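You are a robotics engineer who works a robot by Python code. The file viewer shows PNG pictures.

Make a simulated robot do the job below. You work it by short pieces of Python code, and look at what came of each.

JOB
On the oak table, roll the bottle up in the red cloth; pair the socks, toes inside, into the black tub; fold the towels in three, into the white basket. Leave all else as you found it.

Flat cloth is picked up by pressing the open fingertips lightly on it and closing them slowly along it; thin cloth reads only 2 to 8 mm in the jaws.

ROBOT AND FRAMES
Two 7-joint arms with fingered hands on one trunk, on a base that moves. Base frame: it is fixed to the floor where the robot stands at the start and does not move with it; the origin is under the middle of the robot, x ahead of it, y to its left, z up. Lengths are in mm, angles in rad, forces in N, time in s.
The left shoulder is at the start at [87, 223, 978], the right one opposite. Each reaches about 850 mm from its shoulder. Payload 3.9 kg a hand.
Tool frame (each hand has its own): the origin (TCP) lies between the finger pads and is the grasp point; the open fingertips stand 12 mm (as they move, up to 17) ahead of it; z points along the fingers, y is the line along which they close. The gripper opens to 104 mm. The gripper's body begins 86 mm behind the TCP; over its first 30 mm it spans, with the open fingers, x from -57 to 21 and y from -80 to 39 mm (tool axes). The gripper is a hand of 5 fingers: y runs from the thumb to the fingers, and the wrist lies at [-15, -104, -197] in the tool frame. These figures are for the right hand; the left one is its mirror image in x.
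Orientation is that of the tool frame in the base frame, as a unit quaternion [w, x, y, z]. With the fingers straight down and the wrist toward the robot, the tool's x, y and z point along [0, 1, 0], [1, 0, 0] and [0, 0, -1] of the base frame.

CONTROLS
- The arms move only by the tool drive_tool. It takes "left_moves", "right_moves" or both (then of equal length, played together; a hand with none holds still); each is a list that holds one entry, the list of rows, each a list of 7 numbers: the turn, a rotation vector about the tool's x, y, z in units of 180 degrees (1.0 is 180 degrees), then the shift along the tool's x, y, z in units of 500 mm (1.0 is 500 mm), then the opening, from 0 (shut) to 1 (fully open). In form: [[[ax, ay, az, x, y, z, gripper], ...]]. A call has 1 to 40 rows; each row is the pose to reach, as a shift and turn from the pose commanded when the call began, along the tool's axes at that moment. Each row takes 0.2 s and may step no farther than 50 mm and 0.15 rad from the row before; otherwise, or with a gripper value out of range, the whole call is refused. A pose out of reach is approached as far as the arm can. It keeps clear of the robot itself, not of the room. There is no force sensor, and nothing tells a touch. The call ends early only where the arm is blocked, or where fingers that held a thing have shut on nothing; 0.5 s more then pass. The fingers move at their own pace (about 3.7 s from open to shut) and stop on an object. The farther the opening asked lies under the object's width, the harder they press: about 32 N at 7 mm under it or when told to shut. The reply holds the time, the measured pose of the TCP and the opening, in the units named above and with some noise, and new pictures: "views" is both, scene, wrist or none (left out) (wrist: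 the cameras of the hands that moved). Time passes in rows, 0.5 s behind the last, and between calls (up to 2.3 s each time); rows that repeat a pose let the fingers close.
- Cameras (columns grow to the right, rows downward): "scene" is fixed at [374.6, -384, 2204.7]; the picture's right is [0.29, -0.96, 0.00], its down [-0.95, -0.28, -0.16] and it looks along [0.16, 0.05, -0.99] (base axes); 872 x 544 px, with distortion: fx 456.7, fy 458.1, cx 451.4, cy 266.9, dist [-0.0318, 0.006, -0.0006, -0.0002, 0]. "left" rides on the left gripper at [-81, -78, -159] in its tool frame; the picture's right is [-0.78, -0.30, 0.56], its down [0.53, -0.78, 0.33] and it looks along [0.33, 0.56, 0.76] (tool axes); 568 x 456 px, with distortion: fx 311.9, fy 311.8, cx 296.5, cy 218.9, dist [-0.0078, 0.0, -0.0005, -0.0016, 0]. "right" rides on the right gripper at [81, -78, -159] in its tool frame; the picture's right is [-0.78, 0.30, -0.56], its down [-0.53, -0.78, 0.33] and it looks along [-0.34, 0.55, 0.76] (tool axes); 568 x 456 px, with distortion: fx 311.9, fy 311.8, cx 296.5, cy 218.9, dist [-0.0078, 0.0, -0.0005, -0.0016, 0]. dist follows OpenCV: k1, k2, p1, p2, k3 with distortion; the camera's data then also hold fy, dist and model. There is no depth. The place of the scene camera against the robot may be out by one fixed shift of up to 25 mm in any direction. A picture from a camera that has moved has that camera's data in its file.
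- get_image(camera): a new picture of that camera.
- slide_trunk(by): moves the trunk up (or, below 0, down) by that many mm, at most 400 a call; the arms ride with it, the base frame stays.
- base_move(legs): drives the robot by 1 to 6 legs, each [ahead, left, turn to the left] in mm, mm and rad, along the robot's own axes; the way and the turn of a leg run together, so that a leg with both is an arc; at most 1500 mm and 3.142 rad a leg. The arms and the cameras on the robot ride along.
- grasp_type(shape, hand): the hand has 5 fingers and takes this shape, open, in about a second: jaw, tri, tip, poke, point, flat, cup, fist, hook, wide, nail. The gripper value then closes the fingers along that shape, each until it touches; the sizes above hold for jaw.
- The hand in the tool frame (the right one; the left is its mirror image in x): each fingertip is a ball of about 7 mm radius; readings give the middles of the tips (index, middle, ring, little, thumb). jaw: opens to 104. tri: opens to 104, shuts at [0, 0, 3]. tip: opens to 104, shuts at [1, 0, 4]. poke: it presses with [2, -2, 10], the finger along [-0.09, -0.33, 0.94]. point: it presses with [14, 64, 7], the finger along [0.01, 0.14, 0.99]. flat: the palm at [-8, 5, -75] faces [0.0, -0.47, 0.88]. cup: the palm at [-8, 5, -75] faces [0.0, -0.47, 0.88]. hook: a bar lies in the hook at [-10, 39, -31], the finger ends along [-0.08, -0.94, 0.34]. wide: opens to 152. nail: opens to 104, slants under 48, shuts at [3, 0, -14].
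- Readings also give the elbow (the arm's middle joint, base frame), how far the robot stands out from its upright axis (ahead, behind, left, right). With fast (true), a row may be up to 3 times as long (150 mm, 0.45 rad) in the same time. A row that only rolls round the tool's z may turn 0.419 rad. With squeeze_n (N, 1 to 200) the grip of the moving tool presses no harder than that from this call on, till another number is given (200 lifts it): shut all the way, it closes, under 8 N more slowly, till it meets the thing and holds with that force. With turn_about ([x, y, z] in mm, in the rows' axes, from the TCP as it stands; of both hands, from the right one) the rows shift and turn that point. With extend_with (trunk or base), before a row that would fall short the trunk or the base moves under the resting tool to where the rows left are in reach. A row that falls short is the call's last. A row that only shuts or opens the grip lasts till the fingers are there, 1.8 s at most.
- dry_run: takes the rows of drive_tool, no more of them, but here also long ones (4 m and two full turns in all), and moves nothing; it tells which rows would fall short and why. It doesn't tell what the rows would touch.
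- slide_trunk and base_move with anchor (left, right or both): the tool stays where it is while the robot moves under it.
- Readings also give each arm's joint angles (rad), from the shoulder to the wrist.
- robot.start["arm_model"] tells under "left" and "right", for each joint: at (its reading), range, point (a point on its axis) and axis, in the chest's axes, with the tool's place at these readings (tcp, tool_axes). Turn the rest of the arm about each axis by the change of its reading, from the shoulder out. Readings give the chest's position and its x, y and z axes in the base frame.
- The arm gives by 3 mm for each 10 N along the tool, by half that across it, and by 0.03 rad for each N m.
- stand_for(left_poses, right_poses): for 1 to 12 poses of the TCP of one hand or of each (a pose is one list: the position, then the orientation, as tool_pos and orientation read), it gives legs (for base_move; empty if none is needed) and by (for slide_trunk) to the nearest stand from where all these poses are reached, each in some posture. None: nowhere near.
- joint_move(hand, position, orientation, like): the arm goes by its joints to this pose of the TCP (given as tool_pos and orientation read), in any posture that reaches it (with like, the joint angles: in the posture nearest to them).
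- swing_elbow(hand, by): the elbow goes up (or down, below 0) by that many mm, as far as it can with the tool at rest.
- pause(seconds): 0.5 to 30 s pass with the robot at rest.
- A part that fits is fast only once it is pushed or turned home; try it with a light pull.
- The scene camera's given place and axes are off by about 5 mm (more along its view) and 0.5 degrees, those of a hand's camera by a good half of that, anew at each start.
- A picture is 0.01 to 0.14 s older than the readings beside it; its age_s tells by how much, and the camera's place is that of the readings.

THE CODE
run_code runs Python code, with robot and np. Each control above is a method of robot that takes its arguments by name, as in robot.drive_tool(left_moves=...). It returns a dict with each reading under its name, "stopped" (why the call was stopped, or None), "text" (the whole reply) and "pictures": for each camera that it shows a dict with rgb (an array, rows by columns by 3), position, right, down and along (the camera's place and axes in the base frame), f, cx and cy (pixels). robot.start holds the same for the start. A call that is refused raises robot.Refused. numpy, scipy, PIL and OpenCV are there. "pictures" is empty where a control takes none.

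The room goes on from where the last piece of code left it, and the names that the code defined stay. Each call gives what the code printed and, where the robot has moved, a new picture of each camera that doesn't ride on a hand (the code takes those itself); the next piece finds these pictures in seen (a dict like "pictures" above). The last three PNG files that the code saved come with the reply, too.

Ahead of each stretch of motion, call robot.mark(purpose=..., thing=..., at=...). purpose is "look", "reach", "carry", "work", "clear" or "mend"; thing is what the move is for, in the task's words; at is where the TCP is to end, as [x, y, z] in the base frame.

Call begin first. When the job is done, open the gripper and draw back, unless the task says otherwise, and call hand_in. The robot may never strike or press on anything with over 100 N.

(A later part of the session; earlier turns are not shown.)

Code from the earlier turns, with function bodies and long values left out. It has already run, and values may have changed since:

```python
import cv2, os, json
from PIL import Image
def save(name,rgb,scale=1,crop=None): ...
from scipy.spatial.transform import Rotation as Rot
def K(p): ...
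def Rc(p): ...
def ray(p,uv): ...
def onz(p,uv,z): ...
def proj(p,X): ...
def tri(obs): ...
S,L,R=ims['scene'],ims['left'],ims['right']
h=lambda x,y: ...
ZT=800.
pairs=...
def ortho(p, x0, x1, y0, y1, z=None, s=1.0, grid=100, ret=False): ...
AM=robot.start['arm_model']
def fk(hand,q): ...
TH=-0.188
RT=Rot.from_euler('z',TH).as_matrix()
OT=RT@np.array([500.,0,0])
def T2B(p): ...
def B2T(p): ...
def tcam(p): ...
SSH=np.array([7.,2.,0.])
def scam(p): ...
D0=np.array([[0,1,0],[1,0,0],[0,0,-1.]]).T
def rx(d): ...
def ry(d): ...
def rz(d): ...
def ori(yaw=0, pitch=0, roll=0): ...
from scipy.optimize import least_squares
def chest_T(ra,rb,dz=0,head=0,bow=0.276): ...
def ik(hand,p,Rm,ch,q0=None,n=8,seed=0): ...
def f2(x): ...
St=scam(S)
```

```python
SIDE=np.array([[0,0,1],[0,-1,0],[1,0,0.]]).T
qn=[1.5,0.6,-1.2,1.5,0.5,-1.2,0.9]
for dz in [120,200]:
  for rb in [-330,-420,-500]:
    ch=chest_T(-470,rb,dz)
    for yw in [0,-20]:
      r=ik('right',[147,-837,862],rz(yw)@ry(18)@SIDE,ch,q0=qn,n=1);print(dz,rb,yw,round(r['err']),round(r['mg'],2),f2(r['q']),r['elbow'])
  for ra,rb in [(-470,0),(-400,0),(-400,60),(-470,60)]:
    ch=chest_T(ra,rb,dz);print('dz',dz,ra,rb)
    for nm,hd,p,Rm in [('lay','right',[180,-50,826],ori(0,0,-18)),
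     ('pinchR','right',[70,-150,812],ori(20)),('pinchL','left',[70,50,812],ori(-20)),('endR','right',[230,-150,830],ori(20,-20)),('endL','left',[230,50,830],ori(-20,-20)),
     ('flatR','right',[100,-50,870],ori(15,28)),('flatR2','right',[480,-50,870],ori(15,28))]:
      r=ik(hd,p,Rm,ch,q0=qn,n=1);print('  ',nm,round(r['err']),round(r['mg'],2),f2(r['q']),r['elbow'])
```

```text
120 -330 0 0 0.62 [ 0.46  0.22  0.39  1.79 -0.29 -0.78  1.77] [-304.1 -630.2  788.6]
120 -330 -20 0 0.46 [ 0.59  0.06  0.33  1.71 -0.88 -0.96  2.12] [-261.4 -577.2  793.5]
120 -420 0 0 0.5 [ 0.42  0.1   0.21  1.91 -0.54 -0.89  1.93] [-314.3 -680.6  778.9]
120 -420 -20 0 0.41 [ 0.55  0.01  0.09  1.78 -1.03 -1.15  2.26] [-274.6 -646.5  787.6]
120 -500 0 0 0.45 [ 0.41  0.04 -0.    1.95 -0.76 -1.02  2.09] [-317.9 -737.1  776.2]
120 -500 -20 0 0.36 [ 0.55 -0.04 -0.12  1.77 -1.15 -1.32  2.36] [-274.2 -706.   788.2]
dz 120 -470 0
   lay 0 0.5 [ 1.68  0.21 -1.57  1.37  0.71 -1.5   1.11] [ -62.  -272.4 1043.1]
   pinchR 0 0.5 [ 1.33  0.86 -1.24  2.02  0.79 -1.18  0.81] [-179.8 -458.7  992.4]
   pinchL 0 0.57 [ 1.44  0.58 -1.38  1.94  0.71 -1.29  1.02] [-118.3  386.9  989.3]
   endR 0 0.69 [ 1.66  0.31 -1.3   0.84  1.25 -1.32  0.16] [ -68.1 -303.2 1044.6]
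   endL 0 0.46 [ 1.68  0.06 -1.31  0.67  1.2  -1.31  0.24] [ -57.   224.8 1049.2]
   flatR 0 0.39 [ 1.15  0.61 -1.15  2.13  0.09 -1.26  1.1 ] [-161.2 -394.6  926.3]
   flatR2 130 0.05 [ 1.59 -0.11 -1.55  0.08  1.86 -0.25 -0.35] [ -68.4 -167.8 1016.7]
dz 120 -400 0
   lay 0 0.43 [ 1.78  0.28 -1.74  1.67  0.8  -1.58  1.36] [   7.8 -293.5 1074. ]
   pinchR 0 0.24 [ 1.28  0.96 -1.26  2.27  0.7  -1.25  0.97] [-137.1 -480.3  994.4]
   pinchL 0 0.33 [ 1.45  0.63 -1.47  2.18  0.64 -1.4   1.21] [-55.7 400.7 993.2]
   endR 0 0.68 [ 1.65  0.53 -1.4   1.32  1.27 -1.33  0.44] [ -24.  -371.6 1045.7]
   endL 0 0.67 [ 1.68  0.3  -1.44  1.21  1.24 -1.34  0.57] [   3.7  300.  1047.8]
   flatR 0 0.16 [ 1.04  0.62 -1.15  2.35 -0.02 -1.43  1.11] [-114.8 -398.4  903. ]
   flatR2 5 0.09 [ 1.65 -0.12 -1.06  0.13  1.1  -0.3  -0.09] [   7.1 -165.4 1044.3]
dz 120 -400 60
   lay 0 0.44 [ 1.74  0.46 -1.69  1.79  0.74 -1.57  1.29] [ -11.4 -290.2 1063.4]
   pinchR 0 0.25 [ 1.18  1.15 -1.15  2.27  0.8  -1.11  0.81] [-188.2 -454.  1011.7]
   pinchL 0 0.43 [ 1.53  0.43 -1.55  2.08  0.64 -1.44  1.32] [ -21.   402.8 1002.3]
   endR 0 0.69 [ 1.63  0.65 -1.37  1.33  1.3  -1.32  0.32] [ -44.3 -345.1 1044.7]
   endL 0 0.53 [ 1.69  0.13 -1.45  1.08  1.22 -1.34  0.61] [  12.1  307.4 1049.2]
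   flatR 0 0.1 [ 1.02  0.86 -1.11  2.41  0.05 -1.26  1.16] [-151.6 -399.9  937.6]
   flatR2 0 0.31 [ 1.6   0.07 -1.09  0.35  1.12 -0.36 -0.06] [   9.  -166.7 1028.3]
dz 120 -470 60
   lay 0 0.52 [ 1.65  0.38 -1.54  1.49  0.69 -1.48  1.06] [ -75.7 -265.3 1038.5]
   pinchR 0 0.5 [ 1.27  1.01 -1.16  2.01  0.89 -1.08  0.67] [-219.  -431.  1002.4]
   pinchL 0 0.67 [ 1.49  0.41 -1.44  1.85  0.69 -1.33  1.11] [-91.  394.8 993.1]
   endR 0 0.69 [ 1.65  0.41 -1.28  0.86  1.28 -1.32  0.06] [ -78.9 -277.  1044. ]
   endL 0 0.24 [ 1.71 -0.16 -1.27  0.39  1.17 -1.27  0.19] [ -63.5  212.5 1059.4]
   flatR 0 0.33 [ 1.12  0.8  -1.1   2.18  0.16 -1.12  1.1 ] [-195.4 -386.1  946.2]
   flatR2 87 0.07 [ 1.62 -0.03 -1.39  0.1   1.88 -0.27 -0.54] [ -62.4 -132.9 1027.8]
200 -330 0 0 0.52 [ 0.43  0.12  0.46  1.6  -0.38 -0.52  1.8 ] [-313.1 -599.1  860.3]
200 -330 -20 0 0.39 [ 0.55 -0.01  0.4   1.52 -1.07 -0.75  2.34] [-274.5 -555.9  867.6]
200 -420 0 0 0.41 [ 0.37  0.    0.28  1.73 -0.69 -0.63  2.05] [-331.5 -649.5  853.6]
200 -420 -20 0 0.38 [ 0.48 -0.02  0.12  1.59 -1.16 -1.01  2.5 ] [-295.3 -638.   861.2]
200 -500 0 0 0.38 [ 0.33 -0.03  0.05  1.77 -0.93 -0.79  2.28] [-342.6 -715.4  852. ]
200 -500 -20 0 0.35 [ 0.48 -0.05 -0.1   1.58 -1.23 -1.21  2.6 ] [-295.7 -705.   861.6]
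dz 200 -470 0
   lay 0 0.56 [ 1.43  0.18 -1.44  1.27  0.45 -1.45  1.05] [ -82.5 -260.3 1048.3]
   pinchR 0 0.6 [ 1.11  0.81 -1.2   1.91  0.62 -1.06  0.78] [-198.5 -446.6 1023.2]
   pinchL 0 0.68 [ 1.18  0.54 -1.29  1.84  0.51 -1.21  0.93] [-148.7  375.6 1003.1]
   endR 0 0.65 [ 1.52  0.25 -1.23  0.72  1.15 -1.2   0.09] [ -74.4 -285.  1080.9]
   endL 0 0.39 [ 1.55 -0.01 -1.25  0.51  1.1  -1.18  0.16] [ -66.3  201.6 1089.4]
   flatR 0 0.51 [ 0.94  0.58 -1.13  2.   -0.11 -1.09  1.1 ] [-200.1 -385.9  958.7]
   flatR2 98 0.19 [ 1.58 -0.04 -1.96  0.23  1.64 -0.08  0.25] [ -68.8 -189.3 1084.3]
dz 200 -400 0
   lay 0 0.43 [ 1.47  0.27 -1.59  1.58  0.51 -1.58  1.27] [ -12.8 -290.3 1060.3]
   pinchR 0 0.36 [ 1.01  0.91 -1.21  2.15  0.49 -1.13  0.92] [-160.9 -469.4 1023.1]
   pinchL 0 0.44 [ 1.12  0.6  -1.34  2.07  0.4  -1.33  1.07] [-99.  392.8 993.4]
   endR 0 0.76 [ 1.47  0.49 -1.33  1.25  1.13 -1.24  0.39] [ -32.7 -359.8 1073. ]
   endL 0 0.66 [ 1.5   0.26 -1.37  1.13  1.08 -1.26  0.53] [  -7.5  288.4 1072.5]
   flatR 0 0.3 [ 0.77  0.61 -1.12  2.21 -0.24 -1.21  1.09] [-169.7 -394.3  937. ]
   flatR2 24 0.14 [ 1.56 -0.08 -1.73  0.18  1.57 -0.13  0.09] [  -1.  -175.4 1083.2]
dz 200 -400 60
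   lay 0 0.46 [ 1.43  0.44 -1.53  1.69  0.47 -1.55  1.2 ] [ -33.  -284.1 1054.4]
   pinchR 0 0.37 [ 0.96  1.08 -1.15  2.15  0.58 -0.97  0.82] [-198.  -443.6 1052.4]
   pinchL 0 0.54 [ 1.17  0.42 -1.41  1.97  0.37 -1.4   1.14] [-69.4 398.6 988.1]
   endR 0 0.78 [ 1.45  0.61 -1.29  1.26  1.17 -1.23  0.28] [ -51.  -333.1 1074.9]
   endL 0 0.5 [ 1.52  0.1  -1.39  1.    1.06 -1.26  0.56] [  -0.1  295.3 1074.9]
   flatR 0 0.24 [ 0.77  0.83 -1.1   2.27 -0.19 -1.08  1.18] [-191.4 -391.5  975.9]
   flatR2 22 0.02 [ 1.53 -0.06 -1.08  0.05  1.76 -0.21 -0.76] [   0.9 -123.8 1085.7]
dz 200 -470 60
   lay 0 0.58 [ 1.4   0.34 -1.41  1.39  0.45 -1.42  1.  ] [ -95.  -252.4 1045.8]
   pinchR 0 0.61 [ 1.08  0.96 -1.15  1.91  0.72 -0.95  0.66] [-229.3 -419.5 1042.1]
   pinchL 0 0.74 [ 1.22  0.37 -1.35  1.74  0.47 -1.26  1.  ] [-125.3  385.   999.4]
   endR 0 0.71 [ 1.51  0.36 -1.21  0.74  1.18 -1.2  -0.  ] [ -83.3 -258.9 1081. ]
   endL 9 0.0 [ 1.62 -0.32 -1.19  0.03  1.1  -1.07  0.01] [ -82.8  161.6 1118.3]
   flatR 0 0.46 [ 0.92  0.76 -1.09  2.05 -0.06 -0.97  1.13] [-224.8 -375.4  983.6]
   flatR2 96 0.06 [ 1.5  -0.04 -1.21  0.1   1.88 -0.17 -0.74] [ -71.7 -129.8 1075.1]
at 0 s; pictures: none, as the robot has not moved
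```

```python
from scipy.interpolate import CubicHermiteSpline, PchipInterpolator
from scipy.spatial.transform import Slerp
last={}
cmd={}
def q2R(q): return Rot.from_quat([q[1],q[2],q[3],q[0]]).as_matrix()
def R2q(Rm):
    q=Rot.from_matrix(Rm).as_quat();return [float(q[3]),float(q[0]),float(q[1]),float(q[2])]
def meas(hd): return B2T(last[hd+'_tool_pos']),RT.T@q2R(last[hd+'_orientation'])
def upd(r,sync=()):
    last.update({k:v for k,v in r.items()})
    for hd in sync:
        p,Rm=meas(hd);g=cmd[hd][2] if hd in cmd else 1.0
        cmd[hd]=[p,Rm,g]
    if r.get('stopped'): print('STOPPED:',r['stopped'])
    return r
upd(robot.start,('left','right'))
def ang(Ra,Rb): return float(np.linalg.norm(Rot.from_matrix(Ra.T@Rb).as_rotvec()))
def stand():
    x,y,hd=last['robot x, y, heading'];p=B2T([x,y,0]);return p[0],p[1],hd-TH
def chest(): return B2T(last['chest position']),RT.T@np.array(last['chest axes']).T
def st(hands=('left','right')):
    for hd in hands:
        p,Rm=meas(hd)
        print(hd,'p',p,'dp',p-cmd[hd][0],'dR %.3f'%ang(Rm,cmd[hd][1]),'w',last[hd+'_gripper_width'],'q',f2(last[hd+'_joint angles']),'elb',B2T(last[hd+'_elbow']))
    print('t',last['time'],'stand',f2(stand()),'chest',chest()[0],'trunk',last['trunk travel left (down, up)'])
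def mark(purpose,thing,at): robot.mark(purpose=purpose,thing=thing,at=[round(float(v),1) for v in T2B(at)])
def leg(a,b,head=0):
    a0,b0,h0=stand();d=(rz(-np.degrees(h0))@np.array([a-a0,b-b0,0]))[:2];t=head-h0
    if abs(t)>1e-4:
        V=np.array([[np.sin(t),-(1-np.cos(t))],[1-np.cos(t),np.sin(t)]])/t;d=np.linalg.solve(V,d)
    return [float(d[0]),float(d[1]),float(t)]
def drive(a,b,head=0,**kw):
    r=robot.base_move(legs=[leg(a,b,head)],**kw);return upd(r,('left','right'))
def trunk(by,**kw): return upd(robot.slide_trunk(by=by,**kw),('left','right'))
mark('reach','bottle',[147,-837,862])
r=trunk(190);print(r['text'])
r=drive(-450,-350);print(r['text']);st()
```

```text
time: 3.0
left_tool_pos: [584.5, 157.6, 1241.1]
left_orientation: [-0.001, 0.707, 0.707, -0.001]
left_gripper_width: 103.7
left_shape: jaw
left_fingertips: [[-6.2, 58.3, 3.3], [11.1, 58.6, 4.2], [27.6, 59.6, -0.2], [42.6, 56.5, -19.1], [0.6, -59.1, 1.6]]
left_joint angles: [1.73, 0.41, -0.901, 1.3, 0.979, -1.824, 0.651]
left_elbow: [321.0, 339.0, 1240.0]
right_tool_pos: [407.1, -286.1, 1266.6]
right_orientation: [0.001, 0.706, 0.708, -0.002]
right_gripper_width: 103.7
right_shape: jaw
right_fingertips: [[6.3, 57.8, 2.9], [-11.4, 59.4, 4.0], [-27.7, 58.8, -0.2], [-43.3, 57.4, -18.7], [-0.2, -59.1, 1.3]]
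right_joint angles: [1.92, 1.014, -0.981, 1.887, -1.642, 1.918, -2.335]
right_elbow: [193.0, -492.0, 1258.0]
trunk travel left (down, up): [-303.0, 88.0]
robot x, y, heading: [-1.2, -0.2, -0.003]
stands out: [660.0, 360.0, 420.0, 570.0]
chest position: [-19.3, -1.0, 1189.0]
chest axes: [[0.9995, 0.0, -0.0313], [0.0, 1.0, 0.0009], [0.0313, -0.0009, 0.9995]]
time: 6.0
left_tool_pos: [589.0, -308.0, 1242.4]
left_orientation: [-0.001, 0.769, 0.639, 0.001]
left_gripper_width: 103.7
left_shape: jaw
left_fingertips: [[-6.2, 58.3, 3.3], [11.1, 58.6, 4.2], [27.6, 59.6, -0.2], [42.6, 56.5, -19.1], [0.6, -59.1, 1.6]]
left_joint angles: [1.731, 0.41, -0.902, 1.3, 0.981, -1.824, 0.651]
left_elbow: [364.0, -80.0, 1241.0]
right_tool_pos: [332.8, -711.0, 1267.1]
right_orientation: [0.0, 0.769, 0.639, -0.001]
right_gripper_width: 103.7
right_shape: jaw
right_fingertips: [[6.3, 57.8, 2.9], [-11.4, 59.4, 4.0], [-27.7, 58.8, -0.2], [-43.3, 57.4, -18.7], [-0.2, -59.1, 1.3]]
right_joint angles: [1.922, 1.014, -0.981, 1.888, -1.642, 1.92, -2.335]
right_elbow: [85.0, -874.0, 1258.0]
trunk travel left (down, up): [-303.0, 88.0]
robot x, y, heading: [-15.1, -352.4, -0.187]
stands out: [660.0, 360.0, 420.0, 570.0]
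chest position: [-33.3, -352.7, 1189.0]
chest axes: [[0.9825, -0.1835, -0.031], [0.1836, 0.983, 0.0016], [0.0301, -0.0073, 0.9995]]
left p [ 136.2 -192.5 1242.4] dp [0. 0. 0.] dR 0.000 w 103.7 q [ 1.73  0.41 -0.9   1.3   0.98 -1.82  0.65] elb [-127.5  -10.6 1241. ]
right p [ -40.2 -636.3 1267.1] dp [0. 0. 0.] dR 0.000 w 103.7 q [ 1.92  1.01 -0.98  1.89 -1.64  1.92 -2.33] elb [-253.2 -842.7 1258. ]
t 6.0 stand [-448.97 -349.01    0.  ] chest [-466.8 -352.7 1189. ] trunk [-303.0, 88.0]
at 6 s; pictures: scene
```

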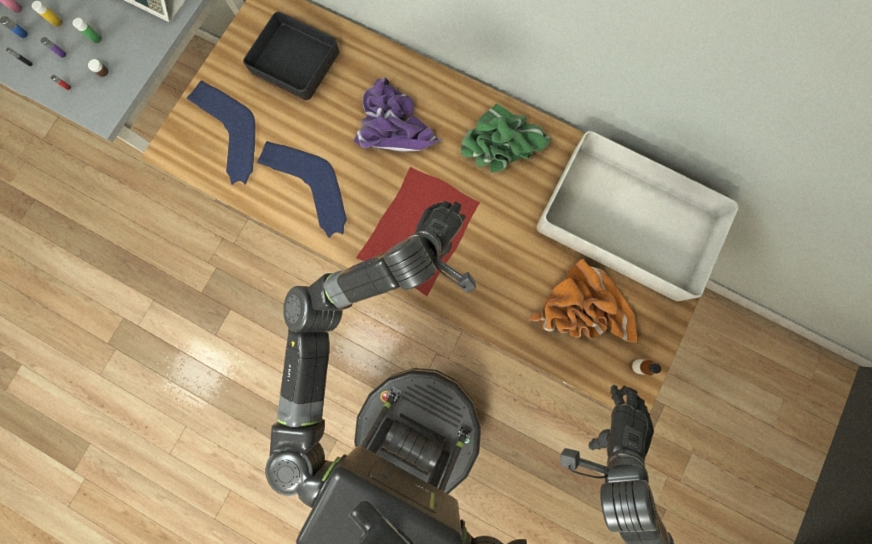

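```python
hist=[]
def snap(c):
    r=robot.get_image(camera=c);p=r['pictures'][c]
    p=scam(p) if c=='scene' else tcam(p)
    hist.append((last.get('time'),c,p));return p
L1,R1,S1=snap('left'),snap('right'),snap('scene')
save('l.png',L1['rgb'],2);save('r.png',R1['rgb'],2)
print(proj(R1,[[147,-837,800],[147,-837,922]])*2,proj(L1,[[147,-837,800],[147,-837,922]])*2)
```

```text
[[547.2 571.6]
 [608.5 551.3]] [[1970.4  120.8]
 [2293.2  -96.4]]
at 6 s; pictures: l.png, r.png
```

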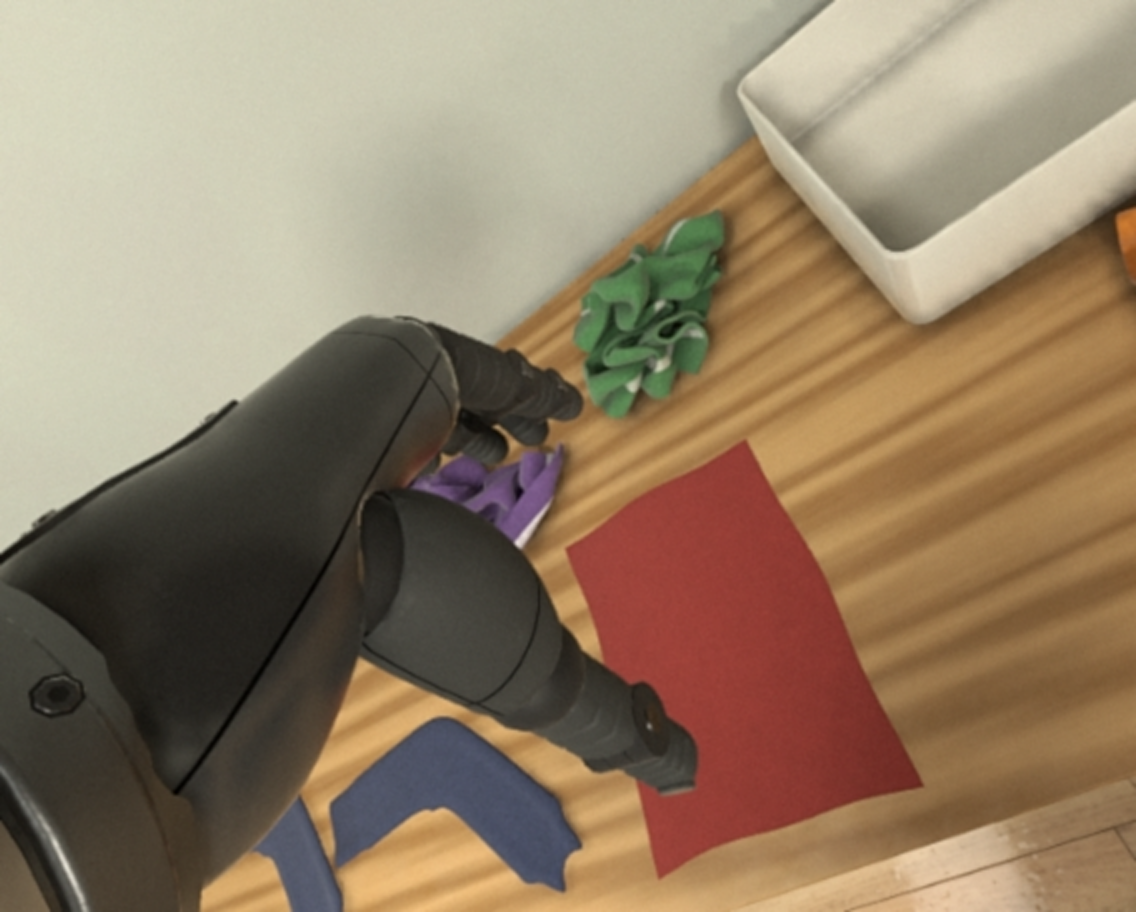

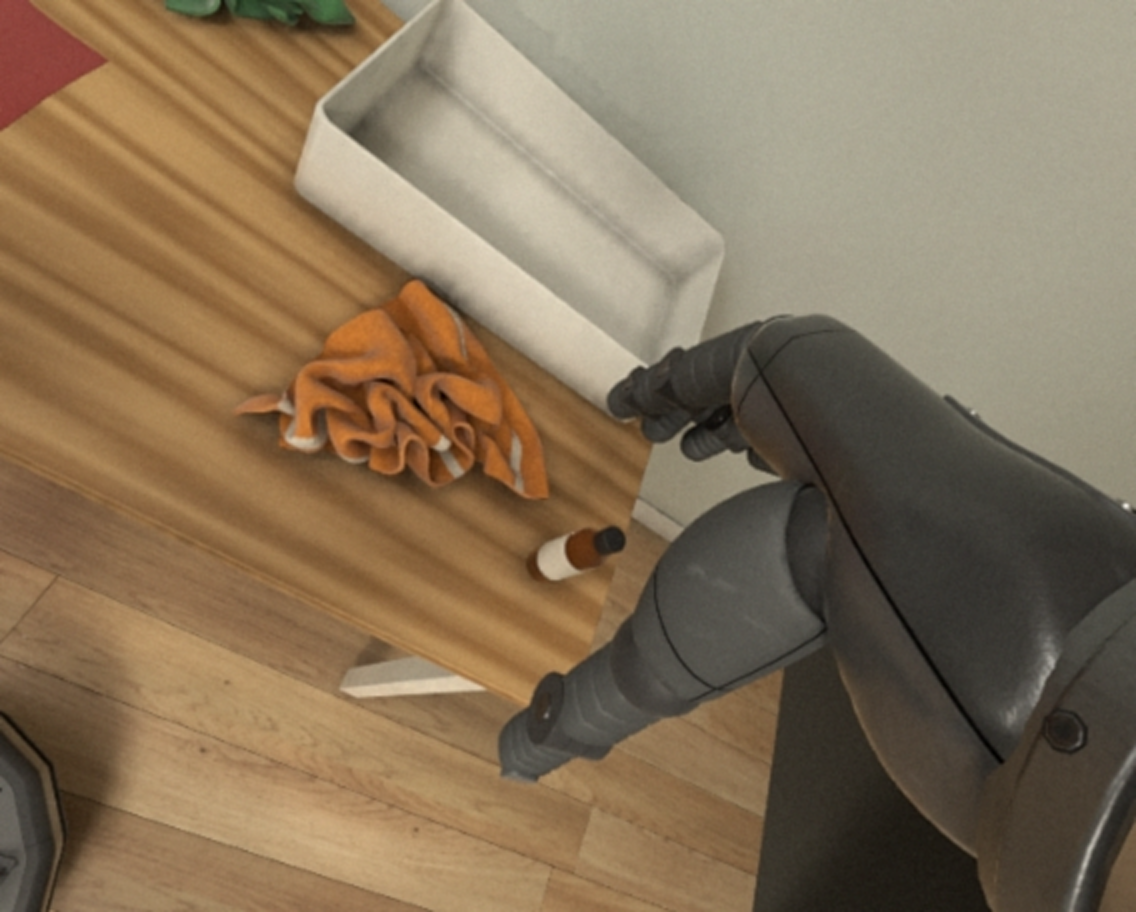

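```python
L0,R0=tcam(L),tcam(R)
def redcorner(p,uv,win=7):
    # refine a sharp corner with cornerSubPix on a colour-difference image
    rgb=p['rgb'].astype(np.float32);g=(rgb[...,1]/(rgb.sum(-1)+1))*255
    c=cv2.cornerSubPix(g.astype(np.float32),np.array([[uv]],np.float32),(win,win),(-1,-1),(3,50,0.01))[0,0]
    return c
obs={
 'FL':[(St,h(821,335)),(L0,h(920,109)),(R0,h(422,79)),(L1,h(566,549))],
 'FR':[(St,h(960,406)),(R0,h(606,271)),(L1,h(746,440)),(R1,h(107,62))],
 'NL':[(St,h(713,515)),(R0,h(89,241)),(L1,h(659,879))],
 'NR':[(S1,(428.0,294.5)),(R0,h(398,500)),(L1,h(924,786))],
}
for k in obs:
    obs[k]=[(p,tuple(redcorner(p,uv,5))) for p,uv in obs[k]]
    print(k,[np.round(u,1) for p,u in obs[k]],tri(obs[k]),tri(obs[k][1:]))
obs['t1']=[(St,h(659,475)),(L0,h(941,574)),(L1,h(565,891))]
obs['t2']=[(St,h(686,466)),(L0,h(979,508)),(L1,h(582,846)),(R0,h(60,124))]
obs['c1']=[(St,h(533,283)),(L0,h(477,491)),(L1,h(330,806))]
obs['oc']=[(St,h(1273,683)),(R1,h(548,497))]
obs['cap']=[(St,(656.2,367.9)),(R1,h(614,539))]
for k in ['t1','t2','c1','oc','cap']: print(k,tri(obs[k]))
save('a.png',R1['rgb'],10,(250,250,330,305))
```

```text
FL [array([410. , 166.8], dtype=float32), array([459.7,  54.7], dtype=float32), array([210.2,  39.5], dtype=float32), array([282.5, 273.8], dtype=float32)] (array([383.2,  75. , 801.7]), [1.9, 1.0, 0.8, 1.9]) (array([382.5,  75.5, 802.4]), [0.7, 1.5, 0.9])
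FR [array([479.1, 202.3], dtype=float32), array([301.8, 134.8], dtype=float32), array([372.2, 219.7], dtype=float32), array([53.4, 29.9], dtype=float32)] (array([ 380.1, -177.6,  802. ]), [1.6, 2.2, 2.9, 2.2]) (array([ 380.7, -176.8,  801.3]), [2.2, 2.6, 2.5])
NL [array([355.8, 257.4], dtype=float32), array([ 44.3, 120.1], dtype=float32), array([329.1, 438.8], dtype=float32)] (array([ 42.2,  80.1, 807.2]), [1.7, 2.6, 1.6]) (array([ 40.8,  76.9, 811.6]), [1.7, 1.7])
NR [array([426.4, 295.4], dtype=float32), array([198.1, 249.2], dtype=float32), array([460.8, 392.4], dtype=float32)] (array([  39.1, -169.5,  813.5]), [0.3, 0.1, 0.3]) (array([  38.9, -169.4,  813.7]), [0.1, 0.1])
t1 (array([ 58.1, 189.5, 803.8]), [3.0, 1.8, 1.3])
t2 (array([ 90. , 156.7, 801.8]), [3.8, 3.6, 3.4, 5.0])
c1 (array([240.5, 534.3, 805.7]), [4.1, 0.7, 3.4])
oc (array([ 199.7, -782.1,  854.8]), [1.7, 1.7])
cap (array([ 140.6, -819.8,  960.3]), [3.2, 3.2])
at 6 s; pictures: a.png
```

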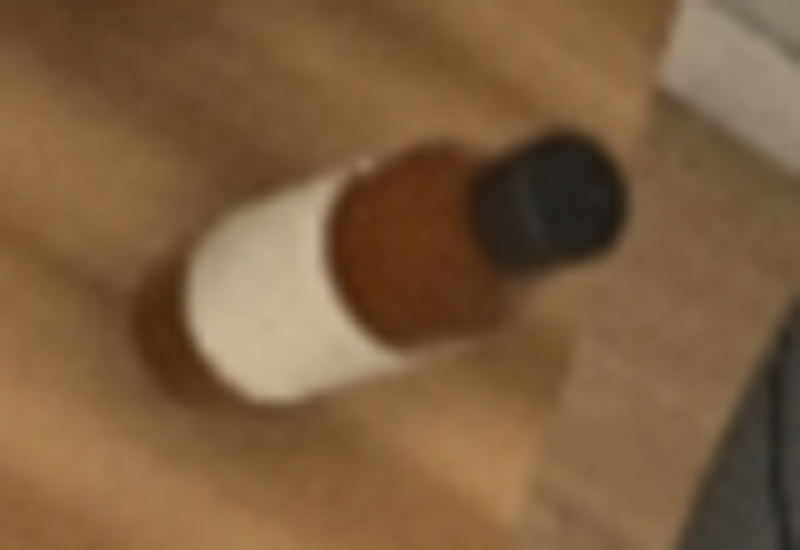

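```python
camname={id(St):'scene',id(S1):'scene',id(L0):'left',id(L1):'left',id(R0):'right',id(R1):'right'}
def corr(p,c):
    q=dict(p);M=Rc(p).T;M2=M@Rot.from_rotvec(np.radians(c[3:6])).as_matrix()
    q['position']=p['position']+M@c[:3];q['right'],q['down'],q['along']=M2.T;return q
# dense matches on the table plane between views (ortho patches)
def patch_match(pa,pb,a,b,w=45,s=1.0):
    A=ortho(pa,a-w,a+w,b-w,b+w,z=802,s=s,grid=0).astype(np.float32);B=ortho(pb,a-w-16,a+w+16,b-w-16,b+w+16,z=802,s=s,grid=0).astype(np.float32)
    f=lambda I:cv2.GaussianBlur(np.dstack([I[...,0],I[...,1],I[...,2]])/(I.sum(-1,keepdims=True)+30),(0,0),2)
    m=cv2.matchTemplate(f(B),f(A),cv2.TM_CCOEFF_NORMED);_,mx,_,(x,y)=cv2.minMaxLoc(m)
    if not(0<x<m.shape[1]-1 and 0<y<m.shape[0]-1): return None
    dx=(m[y,x-1]-m[y,x+1])/(2*(m[y,x-1]-2*m[y,x]+m[y,x+1]));dy=(m[y-1,x]-m[y+1,x])/(2*(m[y-1,x]-2*m[y,x]+m[y+1,x]))
    return mx,np.array([a-(y+dy-16*s)/s,b-(x+dx-16*s)/s,802])
feat={'FL':((383,75),[L0,R0,L1]),'FR':((380,-177),[R0,L1,R1]),'NL':((43,82),[R0,L1]),'NR':((40,-170),[R0,L1]),'toe':((85,185),[L0,L1]),'heel':((255,320),[L0,L1]),'cuff':((210,525),[L1])}
flat=[]
for k,((a,b),ps) in feat.items():
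    o=[(S1 if k=='NR' else St,None)]
    ref=St if k!='NR' else St
    o=[(ref,proj(ref,[a,b,802])[0])]
    if k=='NR':
        flat.append(obs['NR']);continue
    for p in ps:
        m=patch_match(ref,p,a,b,w=30 if k in('FL','FR','NL') else 50)
        print(k,camname[id(p)],None if m is None else (round(m[0],3),m[1]-[a,b,802]))
        if m is not None and m[0]>0.9:o.append((p,proj(p,m[1])[0]))
    if len(o)>1: flat.append(o)
free=[obs['oc'],obs['cap']]
def BA(flat,free,camname,zprior=None):
    X0=[onz(o[-1][0],tuple(o[-1][1]),802)[:2] for o in flat];Y0=[tri([(p,tuple(u)) for p,u in o])[0] for o in free]
    x0=np.r_[np.zeros(18),802,np.ravel(X0),np.ravel(Y0)]
    idx={'scene':0,'left':6,'right':12}
    sig=np.r_[12,12,15,.4,.4,.4, 2,2,2.5,.25,.25,.25, 2,2,2.5,.25,.25,.25]
    def res(x):
        r=[x[:18]/sig]
        if zprior: r.append([(x[18]-zprior[0])/zprior[1]])
        for i,o in enumerate(flat+free):
            X=np.r_[x[19+2*i:21+2*i],x[18]] if i<len(flat) else x[19+2*len(flat)+3*(i-len(flat)):][:3]
            for p,u in o:
                j=idx[camname[id(p)]];r.append((proj(corr(p,x[j:j+6]),X)[0]-u)/(0.5 if j==0 else 0.8))
        return np.concatenate(r)
    s=least_squares(res,x0,loss='soft_l1');C=np.linalg.inv(s.jac.T@s.jac)
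    print('z',s.x[18],'+-',np.sqrt(C[18,18]),'rms',np.sqrt(np.mean(s.fun[18:]**2)))
    return {k:s.x[j:j+6] for k,j in idx.items()},s
CAL,s=BA(flat,free,camname)
for k in CAL: print(k,f2(CAL[k]))
print(s.x[19:19+2*len(flat)].reshape(-1,2),s.x[-6:])
```

```text
FL left (0.963, array([-2.2,  3. ,  0. ]))
FL right (0.903, array([-1. ,  0.4,  0. ]))
FL left (0.991, array([-1.9,  3.3,  0. ]))
FR right (0.945, array([1.9, 2.3, 0. ]))
FR left (0.996, array([-1.5,  3.7,  0. ]))
FR right (0.972, array([-1.1, -1.6,  0. ]))
NL right (0.981, array([ 1.6, -3.8,  0. ]))
NL left (0.876, array([ 6.3, -2.5,  0. ]))
toe left (0.993, array([-4.4, -1.7,  0. ]))
toe left (0.814, array([10.2,  1.9,  0. ]))
heel left (0.997, array([-2.9, -0.1,  0. ]))
heel left (0.943, array([-4. ,  4.7,  0. ]))
cuff left (0.987, array([-4.7,  4.3,  0. ]))
z 802.2175738996574 +- 2.9626139642168634 rms 0.29272563995901035
scene [ 1.27  0.79  7.33  0.11 -0.05 -0.36]
left [ 0.08 -0.61  1.82  0.16  0.06 -0.1 ]
right [-0.1   0.45 -2.64 -0.01 -0.09  0.18]
[[ 382.8   77. ]
 [ 380.7 -174.8]
 [  43.8   80.6]
 [  41.9 -168.9]
 [  83.1  182.9]
 [ 253.4  319.3]
 [ 207.3  523.1]] [ 208.4 -786.2  835.9  147.8 -824.7  944.8]
at 6 s; pictures: none, as the robot has not moved
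```

```python
def snap(c):
    r=robot.get_image(camera=c);p=r['pictures'][c]
    p=scam(p) if c=='scene' else tcam(p)
    q=corr(p,CAL[c]);q['raw']=p;q['cam']=c
    hist.append((last.get('time'),c,q));return q
RG=rz(0)@ry(18)@SIDE
pre=np.array([147,-832,862])-RG[:,2]*150+[0,0,15]
ch=chest()
r=ik('right',pre,RG,ch,q0=[0.4,0.15,0.3,1.7,-0.4,-0.6,1.8],n=1);print(pre,r)
r2=ik('right',[147,-832,862],RG,ch,q0=r['q'],n=1);print(r2)
qa=np.array(last['right_joint angles']);qb=r['q']
for t in np.linspace(0,1,11):
    tp,tR,pts,_=fk('right',qa+(qb-qa)*t);P=ch[1]@tp+ch[0];print(round(t,1),P,f2((ch[1]@tR)[:,2]),ch[1]@pts[3]+ch[0])
```

```text
[   4.3 -832.   923.4] {'q': array([-0.1,  0.1,  0.5,  2.1, -0.3, -0.7,  1.7]), 'err': np.float64(4.851734240246029e-13), 'mg': np.float64(0.45090766480534983), 'elbow': array([-447.6, -613.9,  862.6])}
{'q': array([ 0.3,  0. ,  0.5,  1.5, -0.6, -0.4,  1.8]), 'err': np.float64(4.317265666485998e-13), 'mg': np.float64(0.41827984666871965), 'elbow': array([-313.4, -589. ,  880.8])}
0.0 [ -42.8 -636.  1268.2] [ 0. -0. -1.] [-253.5 -843.8 1257.4]
0.1 [ -31.9 -522.3 1263. ] [-0.07  0.48 -0.87] [-221.  -826.4 1226.3]
0.2 [ -45.5 -434.5 1289. ] [-0.24  0.85 -0.46] [-196.6 -807.3 1184.7]
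0.3 [ -57.5 -394.1 1339.3] [-0.3   0.94  0.14] [-183.3 -786.8 1135.2]
0.4 [ -46.2 -406.8 1389.7] [-0.13  0.73  0.67] [-183.1 -764.9 1080.8]
0.5 [  -7.3 -462.1 1411.2] [0.25 0.34 0.91] [-197.1 -741.9 1025.5]
0.6 [  45.2 -541.3 1384.7] [0.66 0.01 0.75] [-225.5 -717.9  973.1]
0.7 [  89.1 -626.6 1308.9] [ 0.92 -0.13  0.37] [-267.2 -693.   927.5]
0.8 [ 104.6 -707.  1195.5] [ 1.   -0.09 -0.  ] [-320.2 -667.3  892.1]
0.9 [  78.8 -776.9 1061.2] [ 0.98  0.   -0.21] [-381.5 -640.9  869.8]
1.0 [   4.4 -832.   923.4] [ 0.95 -0.   -0.31] [-447.6 -613.9  862.6]
at 6 s; pictures: none, as the robot has not moved
```

```python
def jmove(hd,p,Rm,like=None):
    kw={} if like is None else dict(like=[float(v) for v in like])
    r=robot.joint_move(hand=hd,position=[float(v) for v in T2B(p)],orientation=R2q(RT@Rm),**kw)
    return upd(r,(hd,))
mark('reach','bottle',[147,-832,862])
try:
    r=jmove('right',pre,RG,like=qb);print(r['text'][:200]);st()
    R2=snap('right');save('r.png',R2['rgb'],2)
except robot.Refused as e: print('refused',e)
```

```text
time: 12.6
left_tool_pos: [588.5, -306.5, 1242.6]
left_orientation: [0.0, 0.769, 0.639, 0.0]
left_gripper_width: 103.7
left_shape: jaw
left_fingertips: [[-6.2, 58.3, 3.3], [11.1, 58.6, 4.2], [27.6, 59
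left p [ 135.4 -191.1 1242.6] dp [-0.8  1.4  0.2] dR 0.003 w 103.7 q [ 1.73  0.41 -0.9   1.3   0.98 -1.82  0.65] elb [-127.5  -10.6 1241. ]
right p [   4.3 -831.8  923.2] dp [0. 0. 0.] dR 0.000 w 103.7 q [-0.24  0.5   0.22  2.07 -0.43 -0.89  2.36] elb [-484.2 -736.   908. ]
t 12.6 stand [-448.99 -348.91    0.  ] chest [-467.8 -351.6 1188.8] trunk [-303.0, 88.0]
at 13 s; pictures: scene, r.png
```

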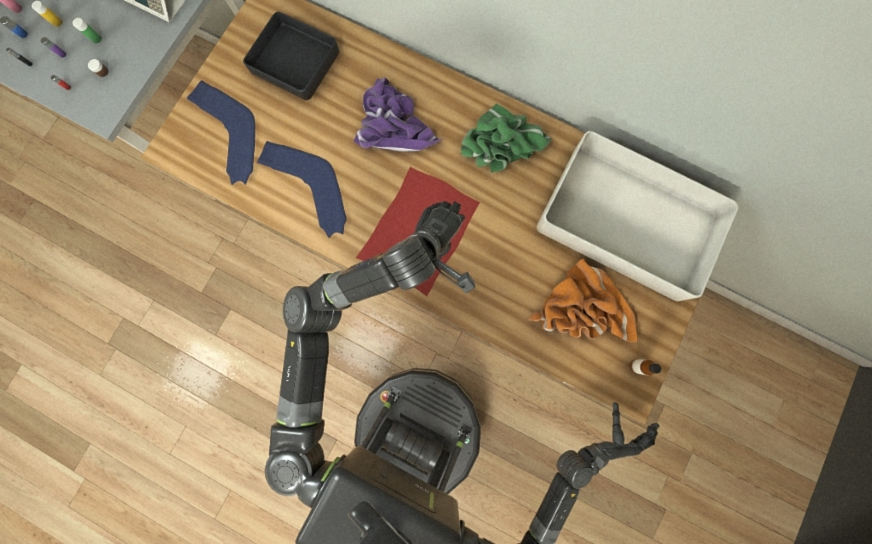

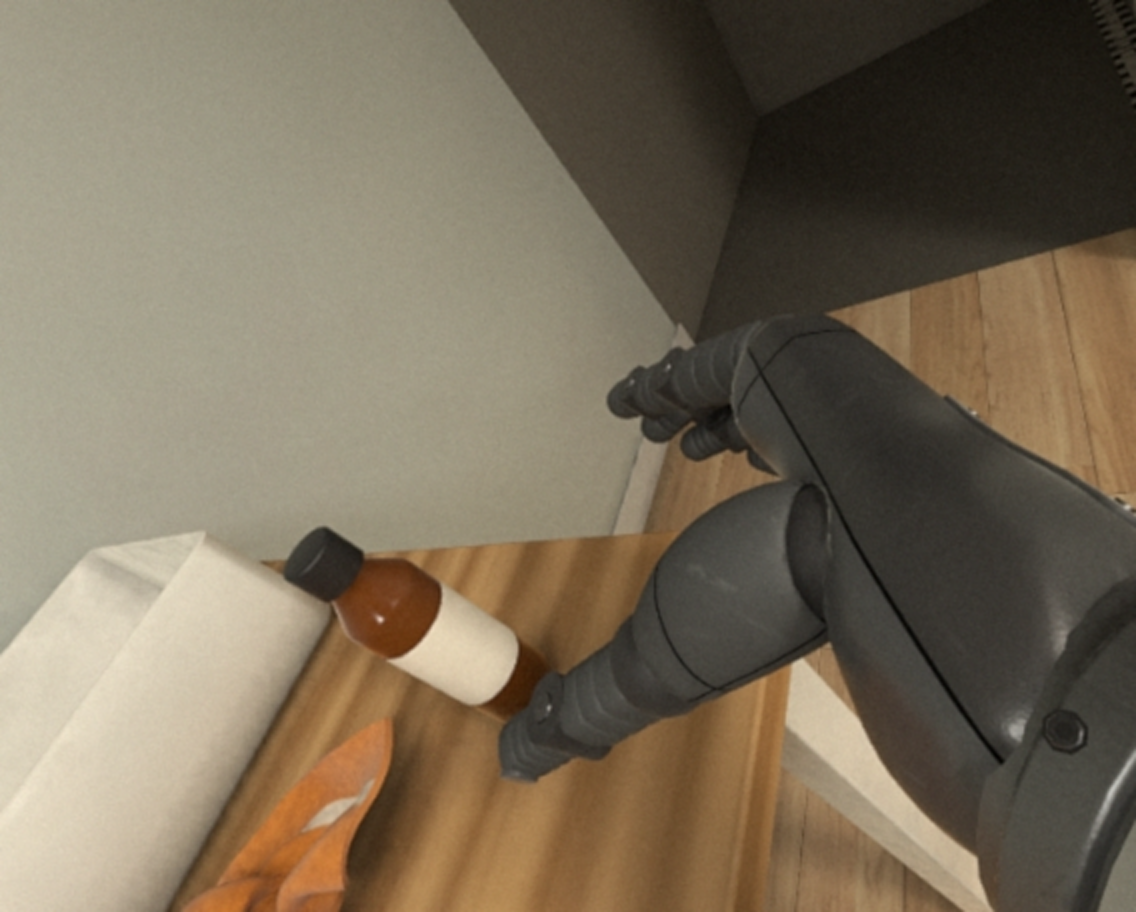

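```python
Sc=corr(St,CAL['scene']);R1c=corr(R1,CAL['right'])
X,e=tri([(Sc,(656.3,367.9)),(R1c,(307.0,269.0)),(R2,h(305,554))]);print(X,e)
def drawcyl(p,c,prof,sc,col=(0,255,0),axis=np.array([0,0,1.]),im=None):
    im=cv2.resize(p['rgb'],None,fx=sc,fy=sc,interpolation=cv2.INTER_CUBIC) if im is None else im
    u=np.cross(axis,[1,0,0.]);u/=np.linalg.norm(u);v=np.cross(axis,u)
    for z,r_ in prof:
        t=np.linspace(0,2*np.pi,40);P=np.array(c)+axis*z+r_*(np.outer(np.cos(t),u)+np.outer(np.sin(t),v))
        uv=(proj(p,P)+0.5)*sc-0.5;cv2.polylines(im,[np.round(uv).astype(np.int32)],True,col,1,cv2.LINE_AA)
    return im
c=[X[0],X[1],800];Hb=X[2]-800
prof=[(0,23.5),(28,23.5),(82,23.5),(105,23.5),(Hb-20,13.5),(Hb,13.5)]
a=drawcyl(R2,c,prof,5)[1200:2000,600:1600]
b=drawcyl(R1c,c,prof,10)[2400:3200,2500:3300]
Image.fromarray(np.hstack([a,b])).save('a.png')
```

```text
[ 148.9 -826.   942.5] [0.8, 1.0, 0.3]
at 13 s; pictures: a.png
```

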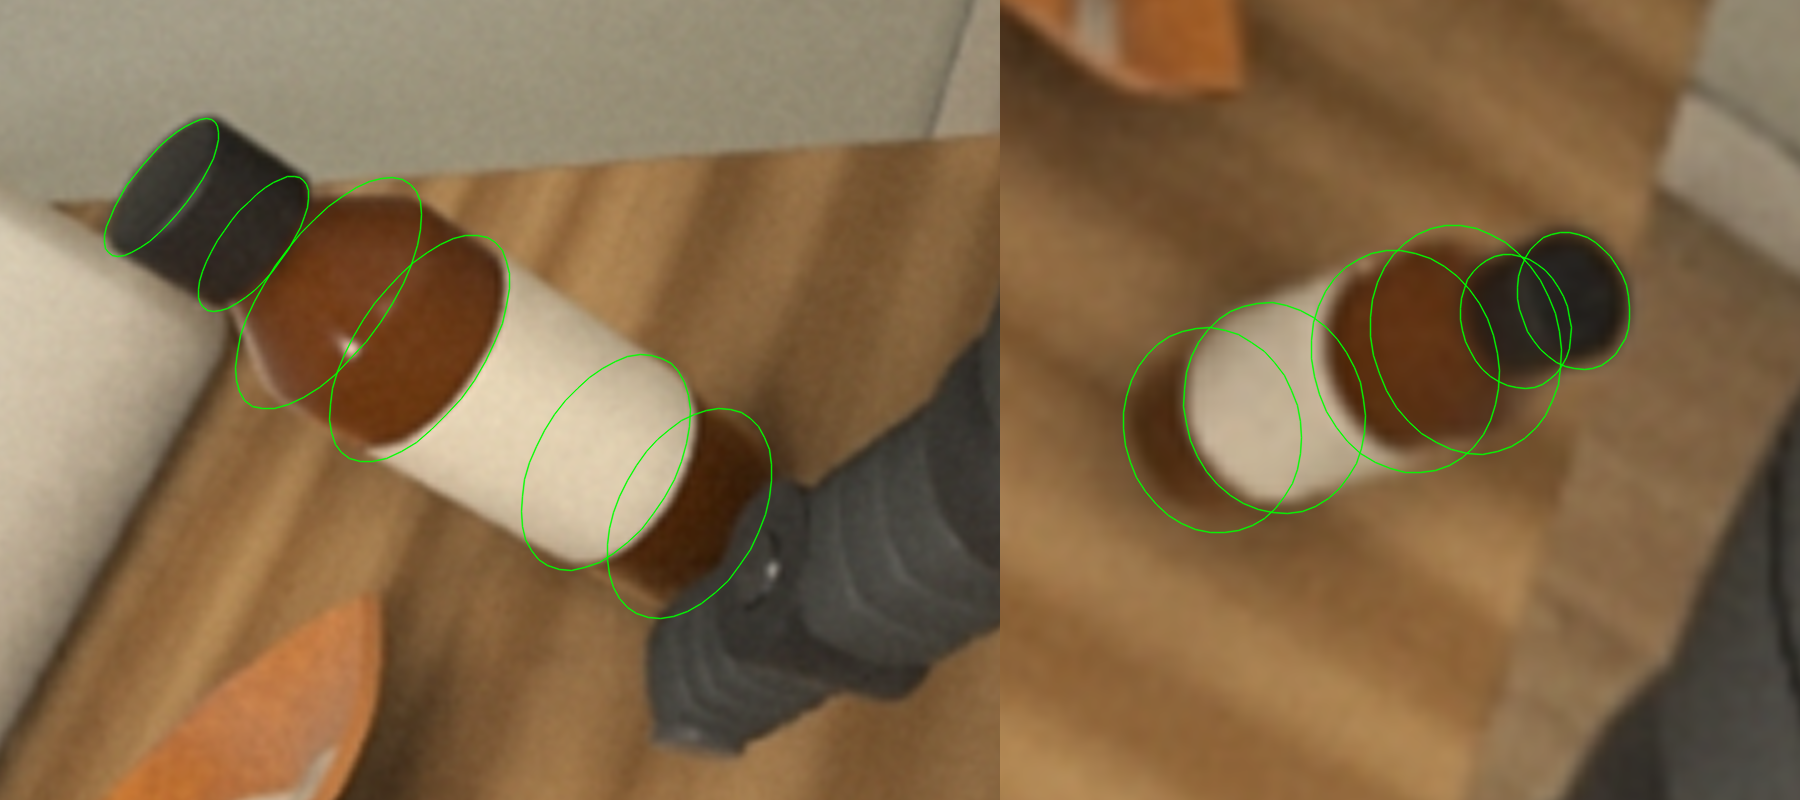

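```python
def _fill(hd,wps):
    cur=list(cmd[hd]);out=[tuple(cur)]
    for w in wps:
        w=(None,None,None) if w is None else tuple(w)+(None,)*(3-len(w))
        cur=[np.array(w[0],float) if w[0] is not None else cur[0],w[1] if w[1] is not None else cur[1],w[2] if w[2] is not None else cur[2]]
        out.append(tuple(cur))
    return out
def _herm(t,y,ease):
    d=PchipInterpolator(t,y,axis=0).derivative()(t)
    sl0=(y[1]-y[0])/(t[1]-t[0]);sl1=(y[-1]-y[-2])/(t[-1]-t[-2])
    d[0]=sl0*ease;d[-1]=sl1*ease
    return CubicHermiteSpline(t,y,d,axis=0)
def plan(L=None,R=None,n=None,v=34,w=0.105,ease=0.45,linear=False,lim=(48.5,0.146)):
    W={hd:_fill(hd,x) for hd,x in (('left',L),('right',R)) if x is not None}
    m=len(next(iter(W.values())))-1
    assert all(len(x)==m+1 for x in W.values())
    vs=v if np.ndim(v) else [v]*m
    ns=[]
    for i in range(m):
        k=max(max(np.linalg.norm(x[i+1][0]-x[i][0])/vs[i],ang(x[i][1],x[i+1][1])/w) for x in W.values())
        ns.append(max(1,int(np.ceil(k-0.15))) if (n is None or n[i] is None) else n[i])
    for it in range(60):
        t=np.r_[0,np.cumsum(ns)].astype(float);tt=np.arange(0,t[-1]+1);out={};bad=set()
        for hd,x in W.items():
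            P=np.array([a[0] for a in x]);G=np.array([a[2] for a in x],float)
            Rm=x[len(x)//2][1];RV=np.array([Rot.from_matrix(a[1]@Rm.T).as_rotvec() for a in x])
            if linear:
                PP=np.stack([np.interp(tt,t,P[:,j]) for j in range(3)],1);VV=np.stack([np.interp(tt,t,RV[:,j]) for j in range(3)],1)
            else: PP=_herm(t,P,ease)(tt);VV=_herm(t,RV,ease)(tt)
            GG=np.interp(tt,t,G);RR=Rot.from_rotvec(VV).as_matrix()@Rm
            for j in range(1,len(tt)):
                if np.linalg.norm(PP[j]-PP[j-1])>lim[0] or ang(RR[j],RR[j-1])>lim[1]: bad.add(int(np.searchsorted(t,j)-1))
            out[hd]=[(PP[j],RR[j],float(np.clip(GG[j],0,1))) for j in range(1,len(tt))]
        if not bad: return out
        for i in bad: ns[i]+=1
    raise Exception('no plan')
def rows_of(hd,poses,base=None):
    p0,R0_=(cmd[hd][0],cmd[hd][1]) if base is None else base
    return [[*map(float,Rot.from_matrix(R0_.T@Rm).as_rotvec()/np.pi),*map(float,R0_.T@(p-p0)/500),g] for p,Rm,g in poses]
def dry(pl):
    N=len(next(iter(pl.values())));idx=np.unique(np.linspace(0,N-1,min(N,40)).round().astype(int))
    r=robot.dry_run(**{hd+'_moves':[rows_of(hd,[x[i] for i in idx])] for hd,x in pl.items()});print(N,'rows; dry:',r['text'][:700]);return r
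def run(pl,**kw):
    N=len(next(iter(pl.values())));k=int(np.ceil(N/40));cuts=np.linspace(0,N,k+1).round().astype(int)
    for i,j in zip(cuts[:-1],cuts[1:]):
        r=robot.drive_tool(**{hd+'_moves':[rows_of(hd,x[i:j])] for hd,x in pl.items()},views='none',**kw)
        upd(r)
        for hd,x in pl.items(): cmd[hd]=list(x[j-1])
        ex=[l for l in r['text'].split('\n') if not any(l.startswith(s) for s in ('time','left_','right_','trunk travel','robot x','stands out','chest '))]
        if ex: print('\n'.join(ex))
        if r.get('stopped'):
            for hd in pl: cmd[hd][0],cmd[hd][1]=meas(hd)
            break
    return r
def mv(L=None,R=None,n=None,v=34,w=0.105,ease=0.45,linear=False,**kw): return run(plan(L,R,n,v,w,ease,linear),**kw)
G=lambda mm:mm/104.
gp=np.array([149,-826,868.])
pl=plan(R=[(gp-RG[:,2]*60,RG,G(85)),(gp,RG,G(75)),(None,None,G(55)),(None,None,0)],v=[28,15,15,15],n=[None,None,3,1])
dry(pl)
r=run(pl,squeeze_n=15);st(['right']);print(last['right_fingertips'])
R3=snap('right');save('r.png',R3['rgb'],2)
```

```text
12 rows; dry: every row is in reach
right fingertips at the last pose, as now bent (base frame): [[477.0, -991.0, 873.0], [473.0, -991.0, 857.0], [464.0, -989.0, 842.0], [442.0, -983.0, 833.0], [496.0, -875.0, 868.0]]
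right joints allow a turn about the tool's z of: [3.665, -0.698]
right p [ 149.4 -825.6  868.4] dp [0.4 0.4 0.4] dR 0.003 w 32.5 q [ 0.24  0.39  0.02  1.48 -0.64 -0.72  2.43] elb [-344.9 -697.3  896. ]
t 18.0 stand [-448.99 -348.91    0.  ] chest [-466.8 -351.4 1188.8] trunk [-303.0, 88.0]
[[6.2, 18.4, 3.4], [-11.2, 21.1, 3.5], [-27.1, 23.4, -0.2], [-43.5, 16.0, -11.6], [-0.7, -28.5, 3.4]]
at 18 s; pictures: scene, r.png
```

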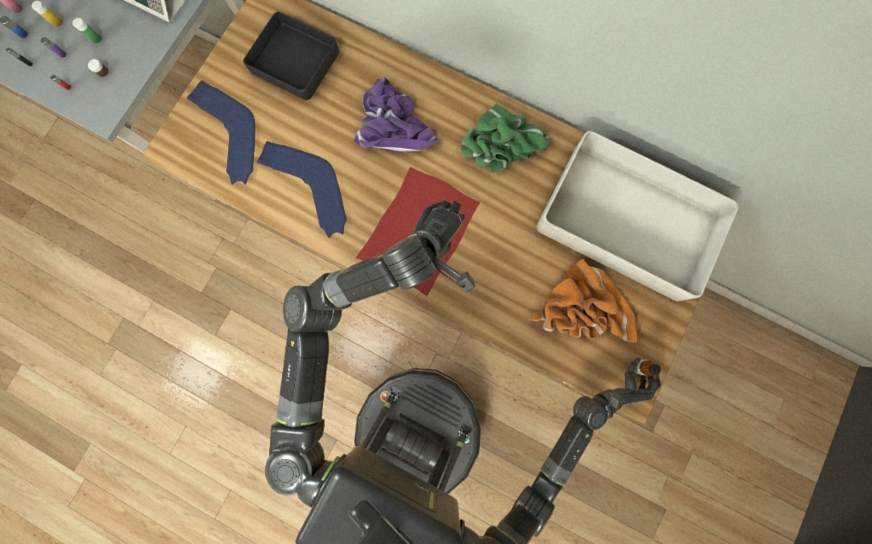

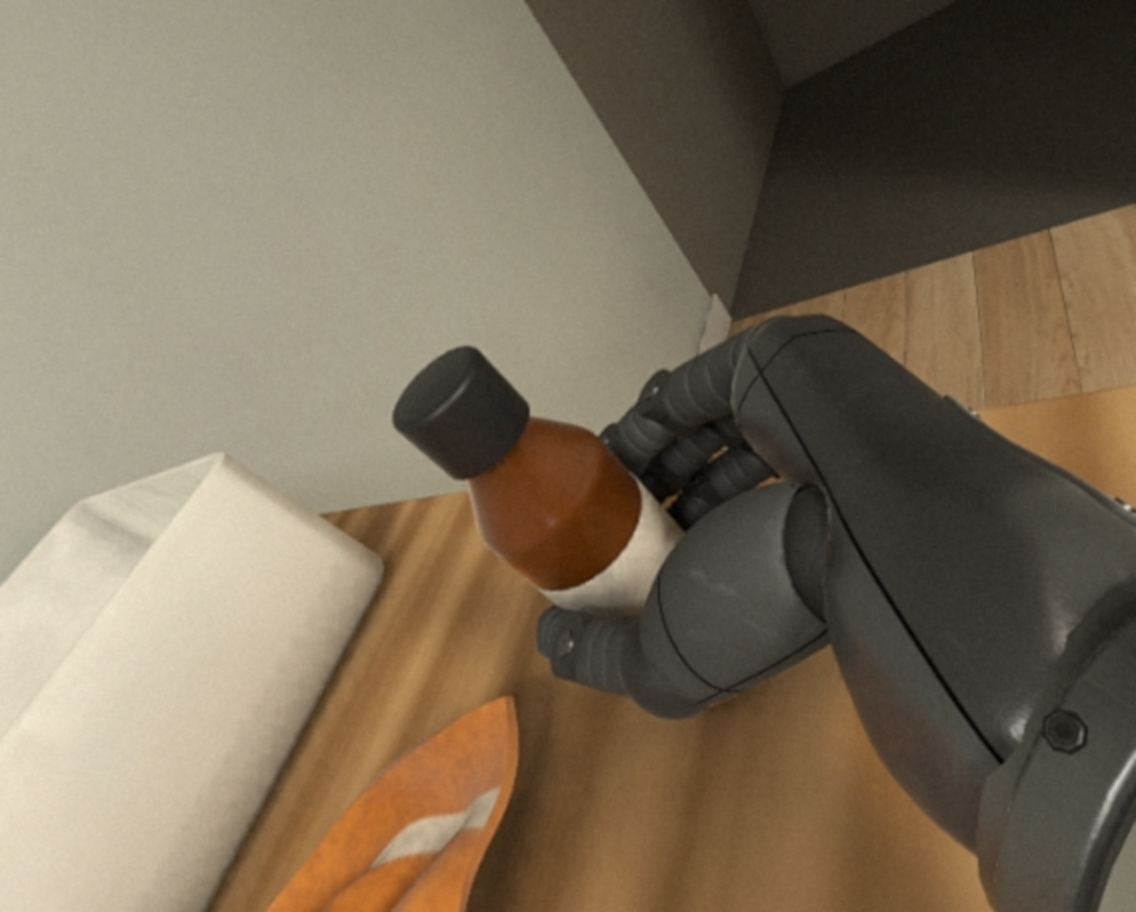

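```python
S3=snap('scene')
prof=[(0,22.5),(27,22.5),(82,22.5),(98,22.5),(Hb-20,13),(Hb,13)]
a=drawcyl(R3,c,prof,4)[600:1500,700:1600].copy()
b=drawcyl(S3,c,prof,12)[340*12:415*12,610*12:685*12]
p,Rm=meas('right')
for t in last['right_fingertips']:
    uv=(proj(R3,p+Rm@np.array(t))[0]+.5)*4-[700,600];cv2.circle(a,tuple(int(x) for x in uv),5,(255,0,0),-1)
Image.fromarray(np.hstack([a,b])).save('a.png')
print(tri([(S3,(656.3,367.9)),(R3,h(432,385))]))
```

```text
(array([ 147.7, -828.1,  941.4]), [1.4, 1.4])
at 18 s; pictures: a.png
```

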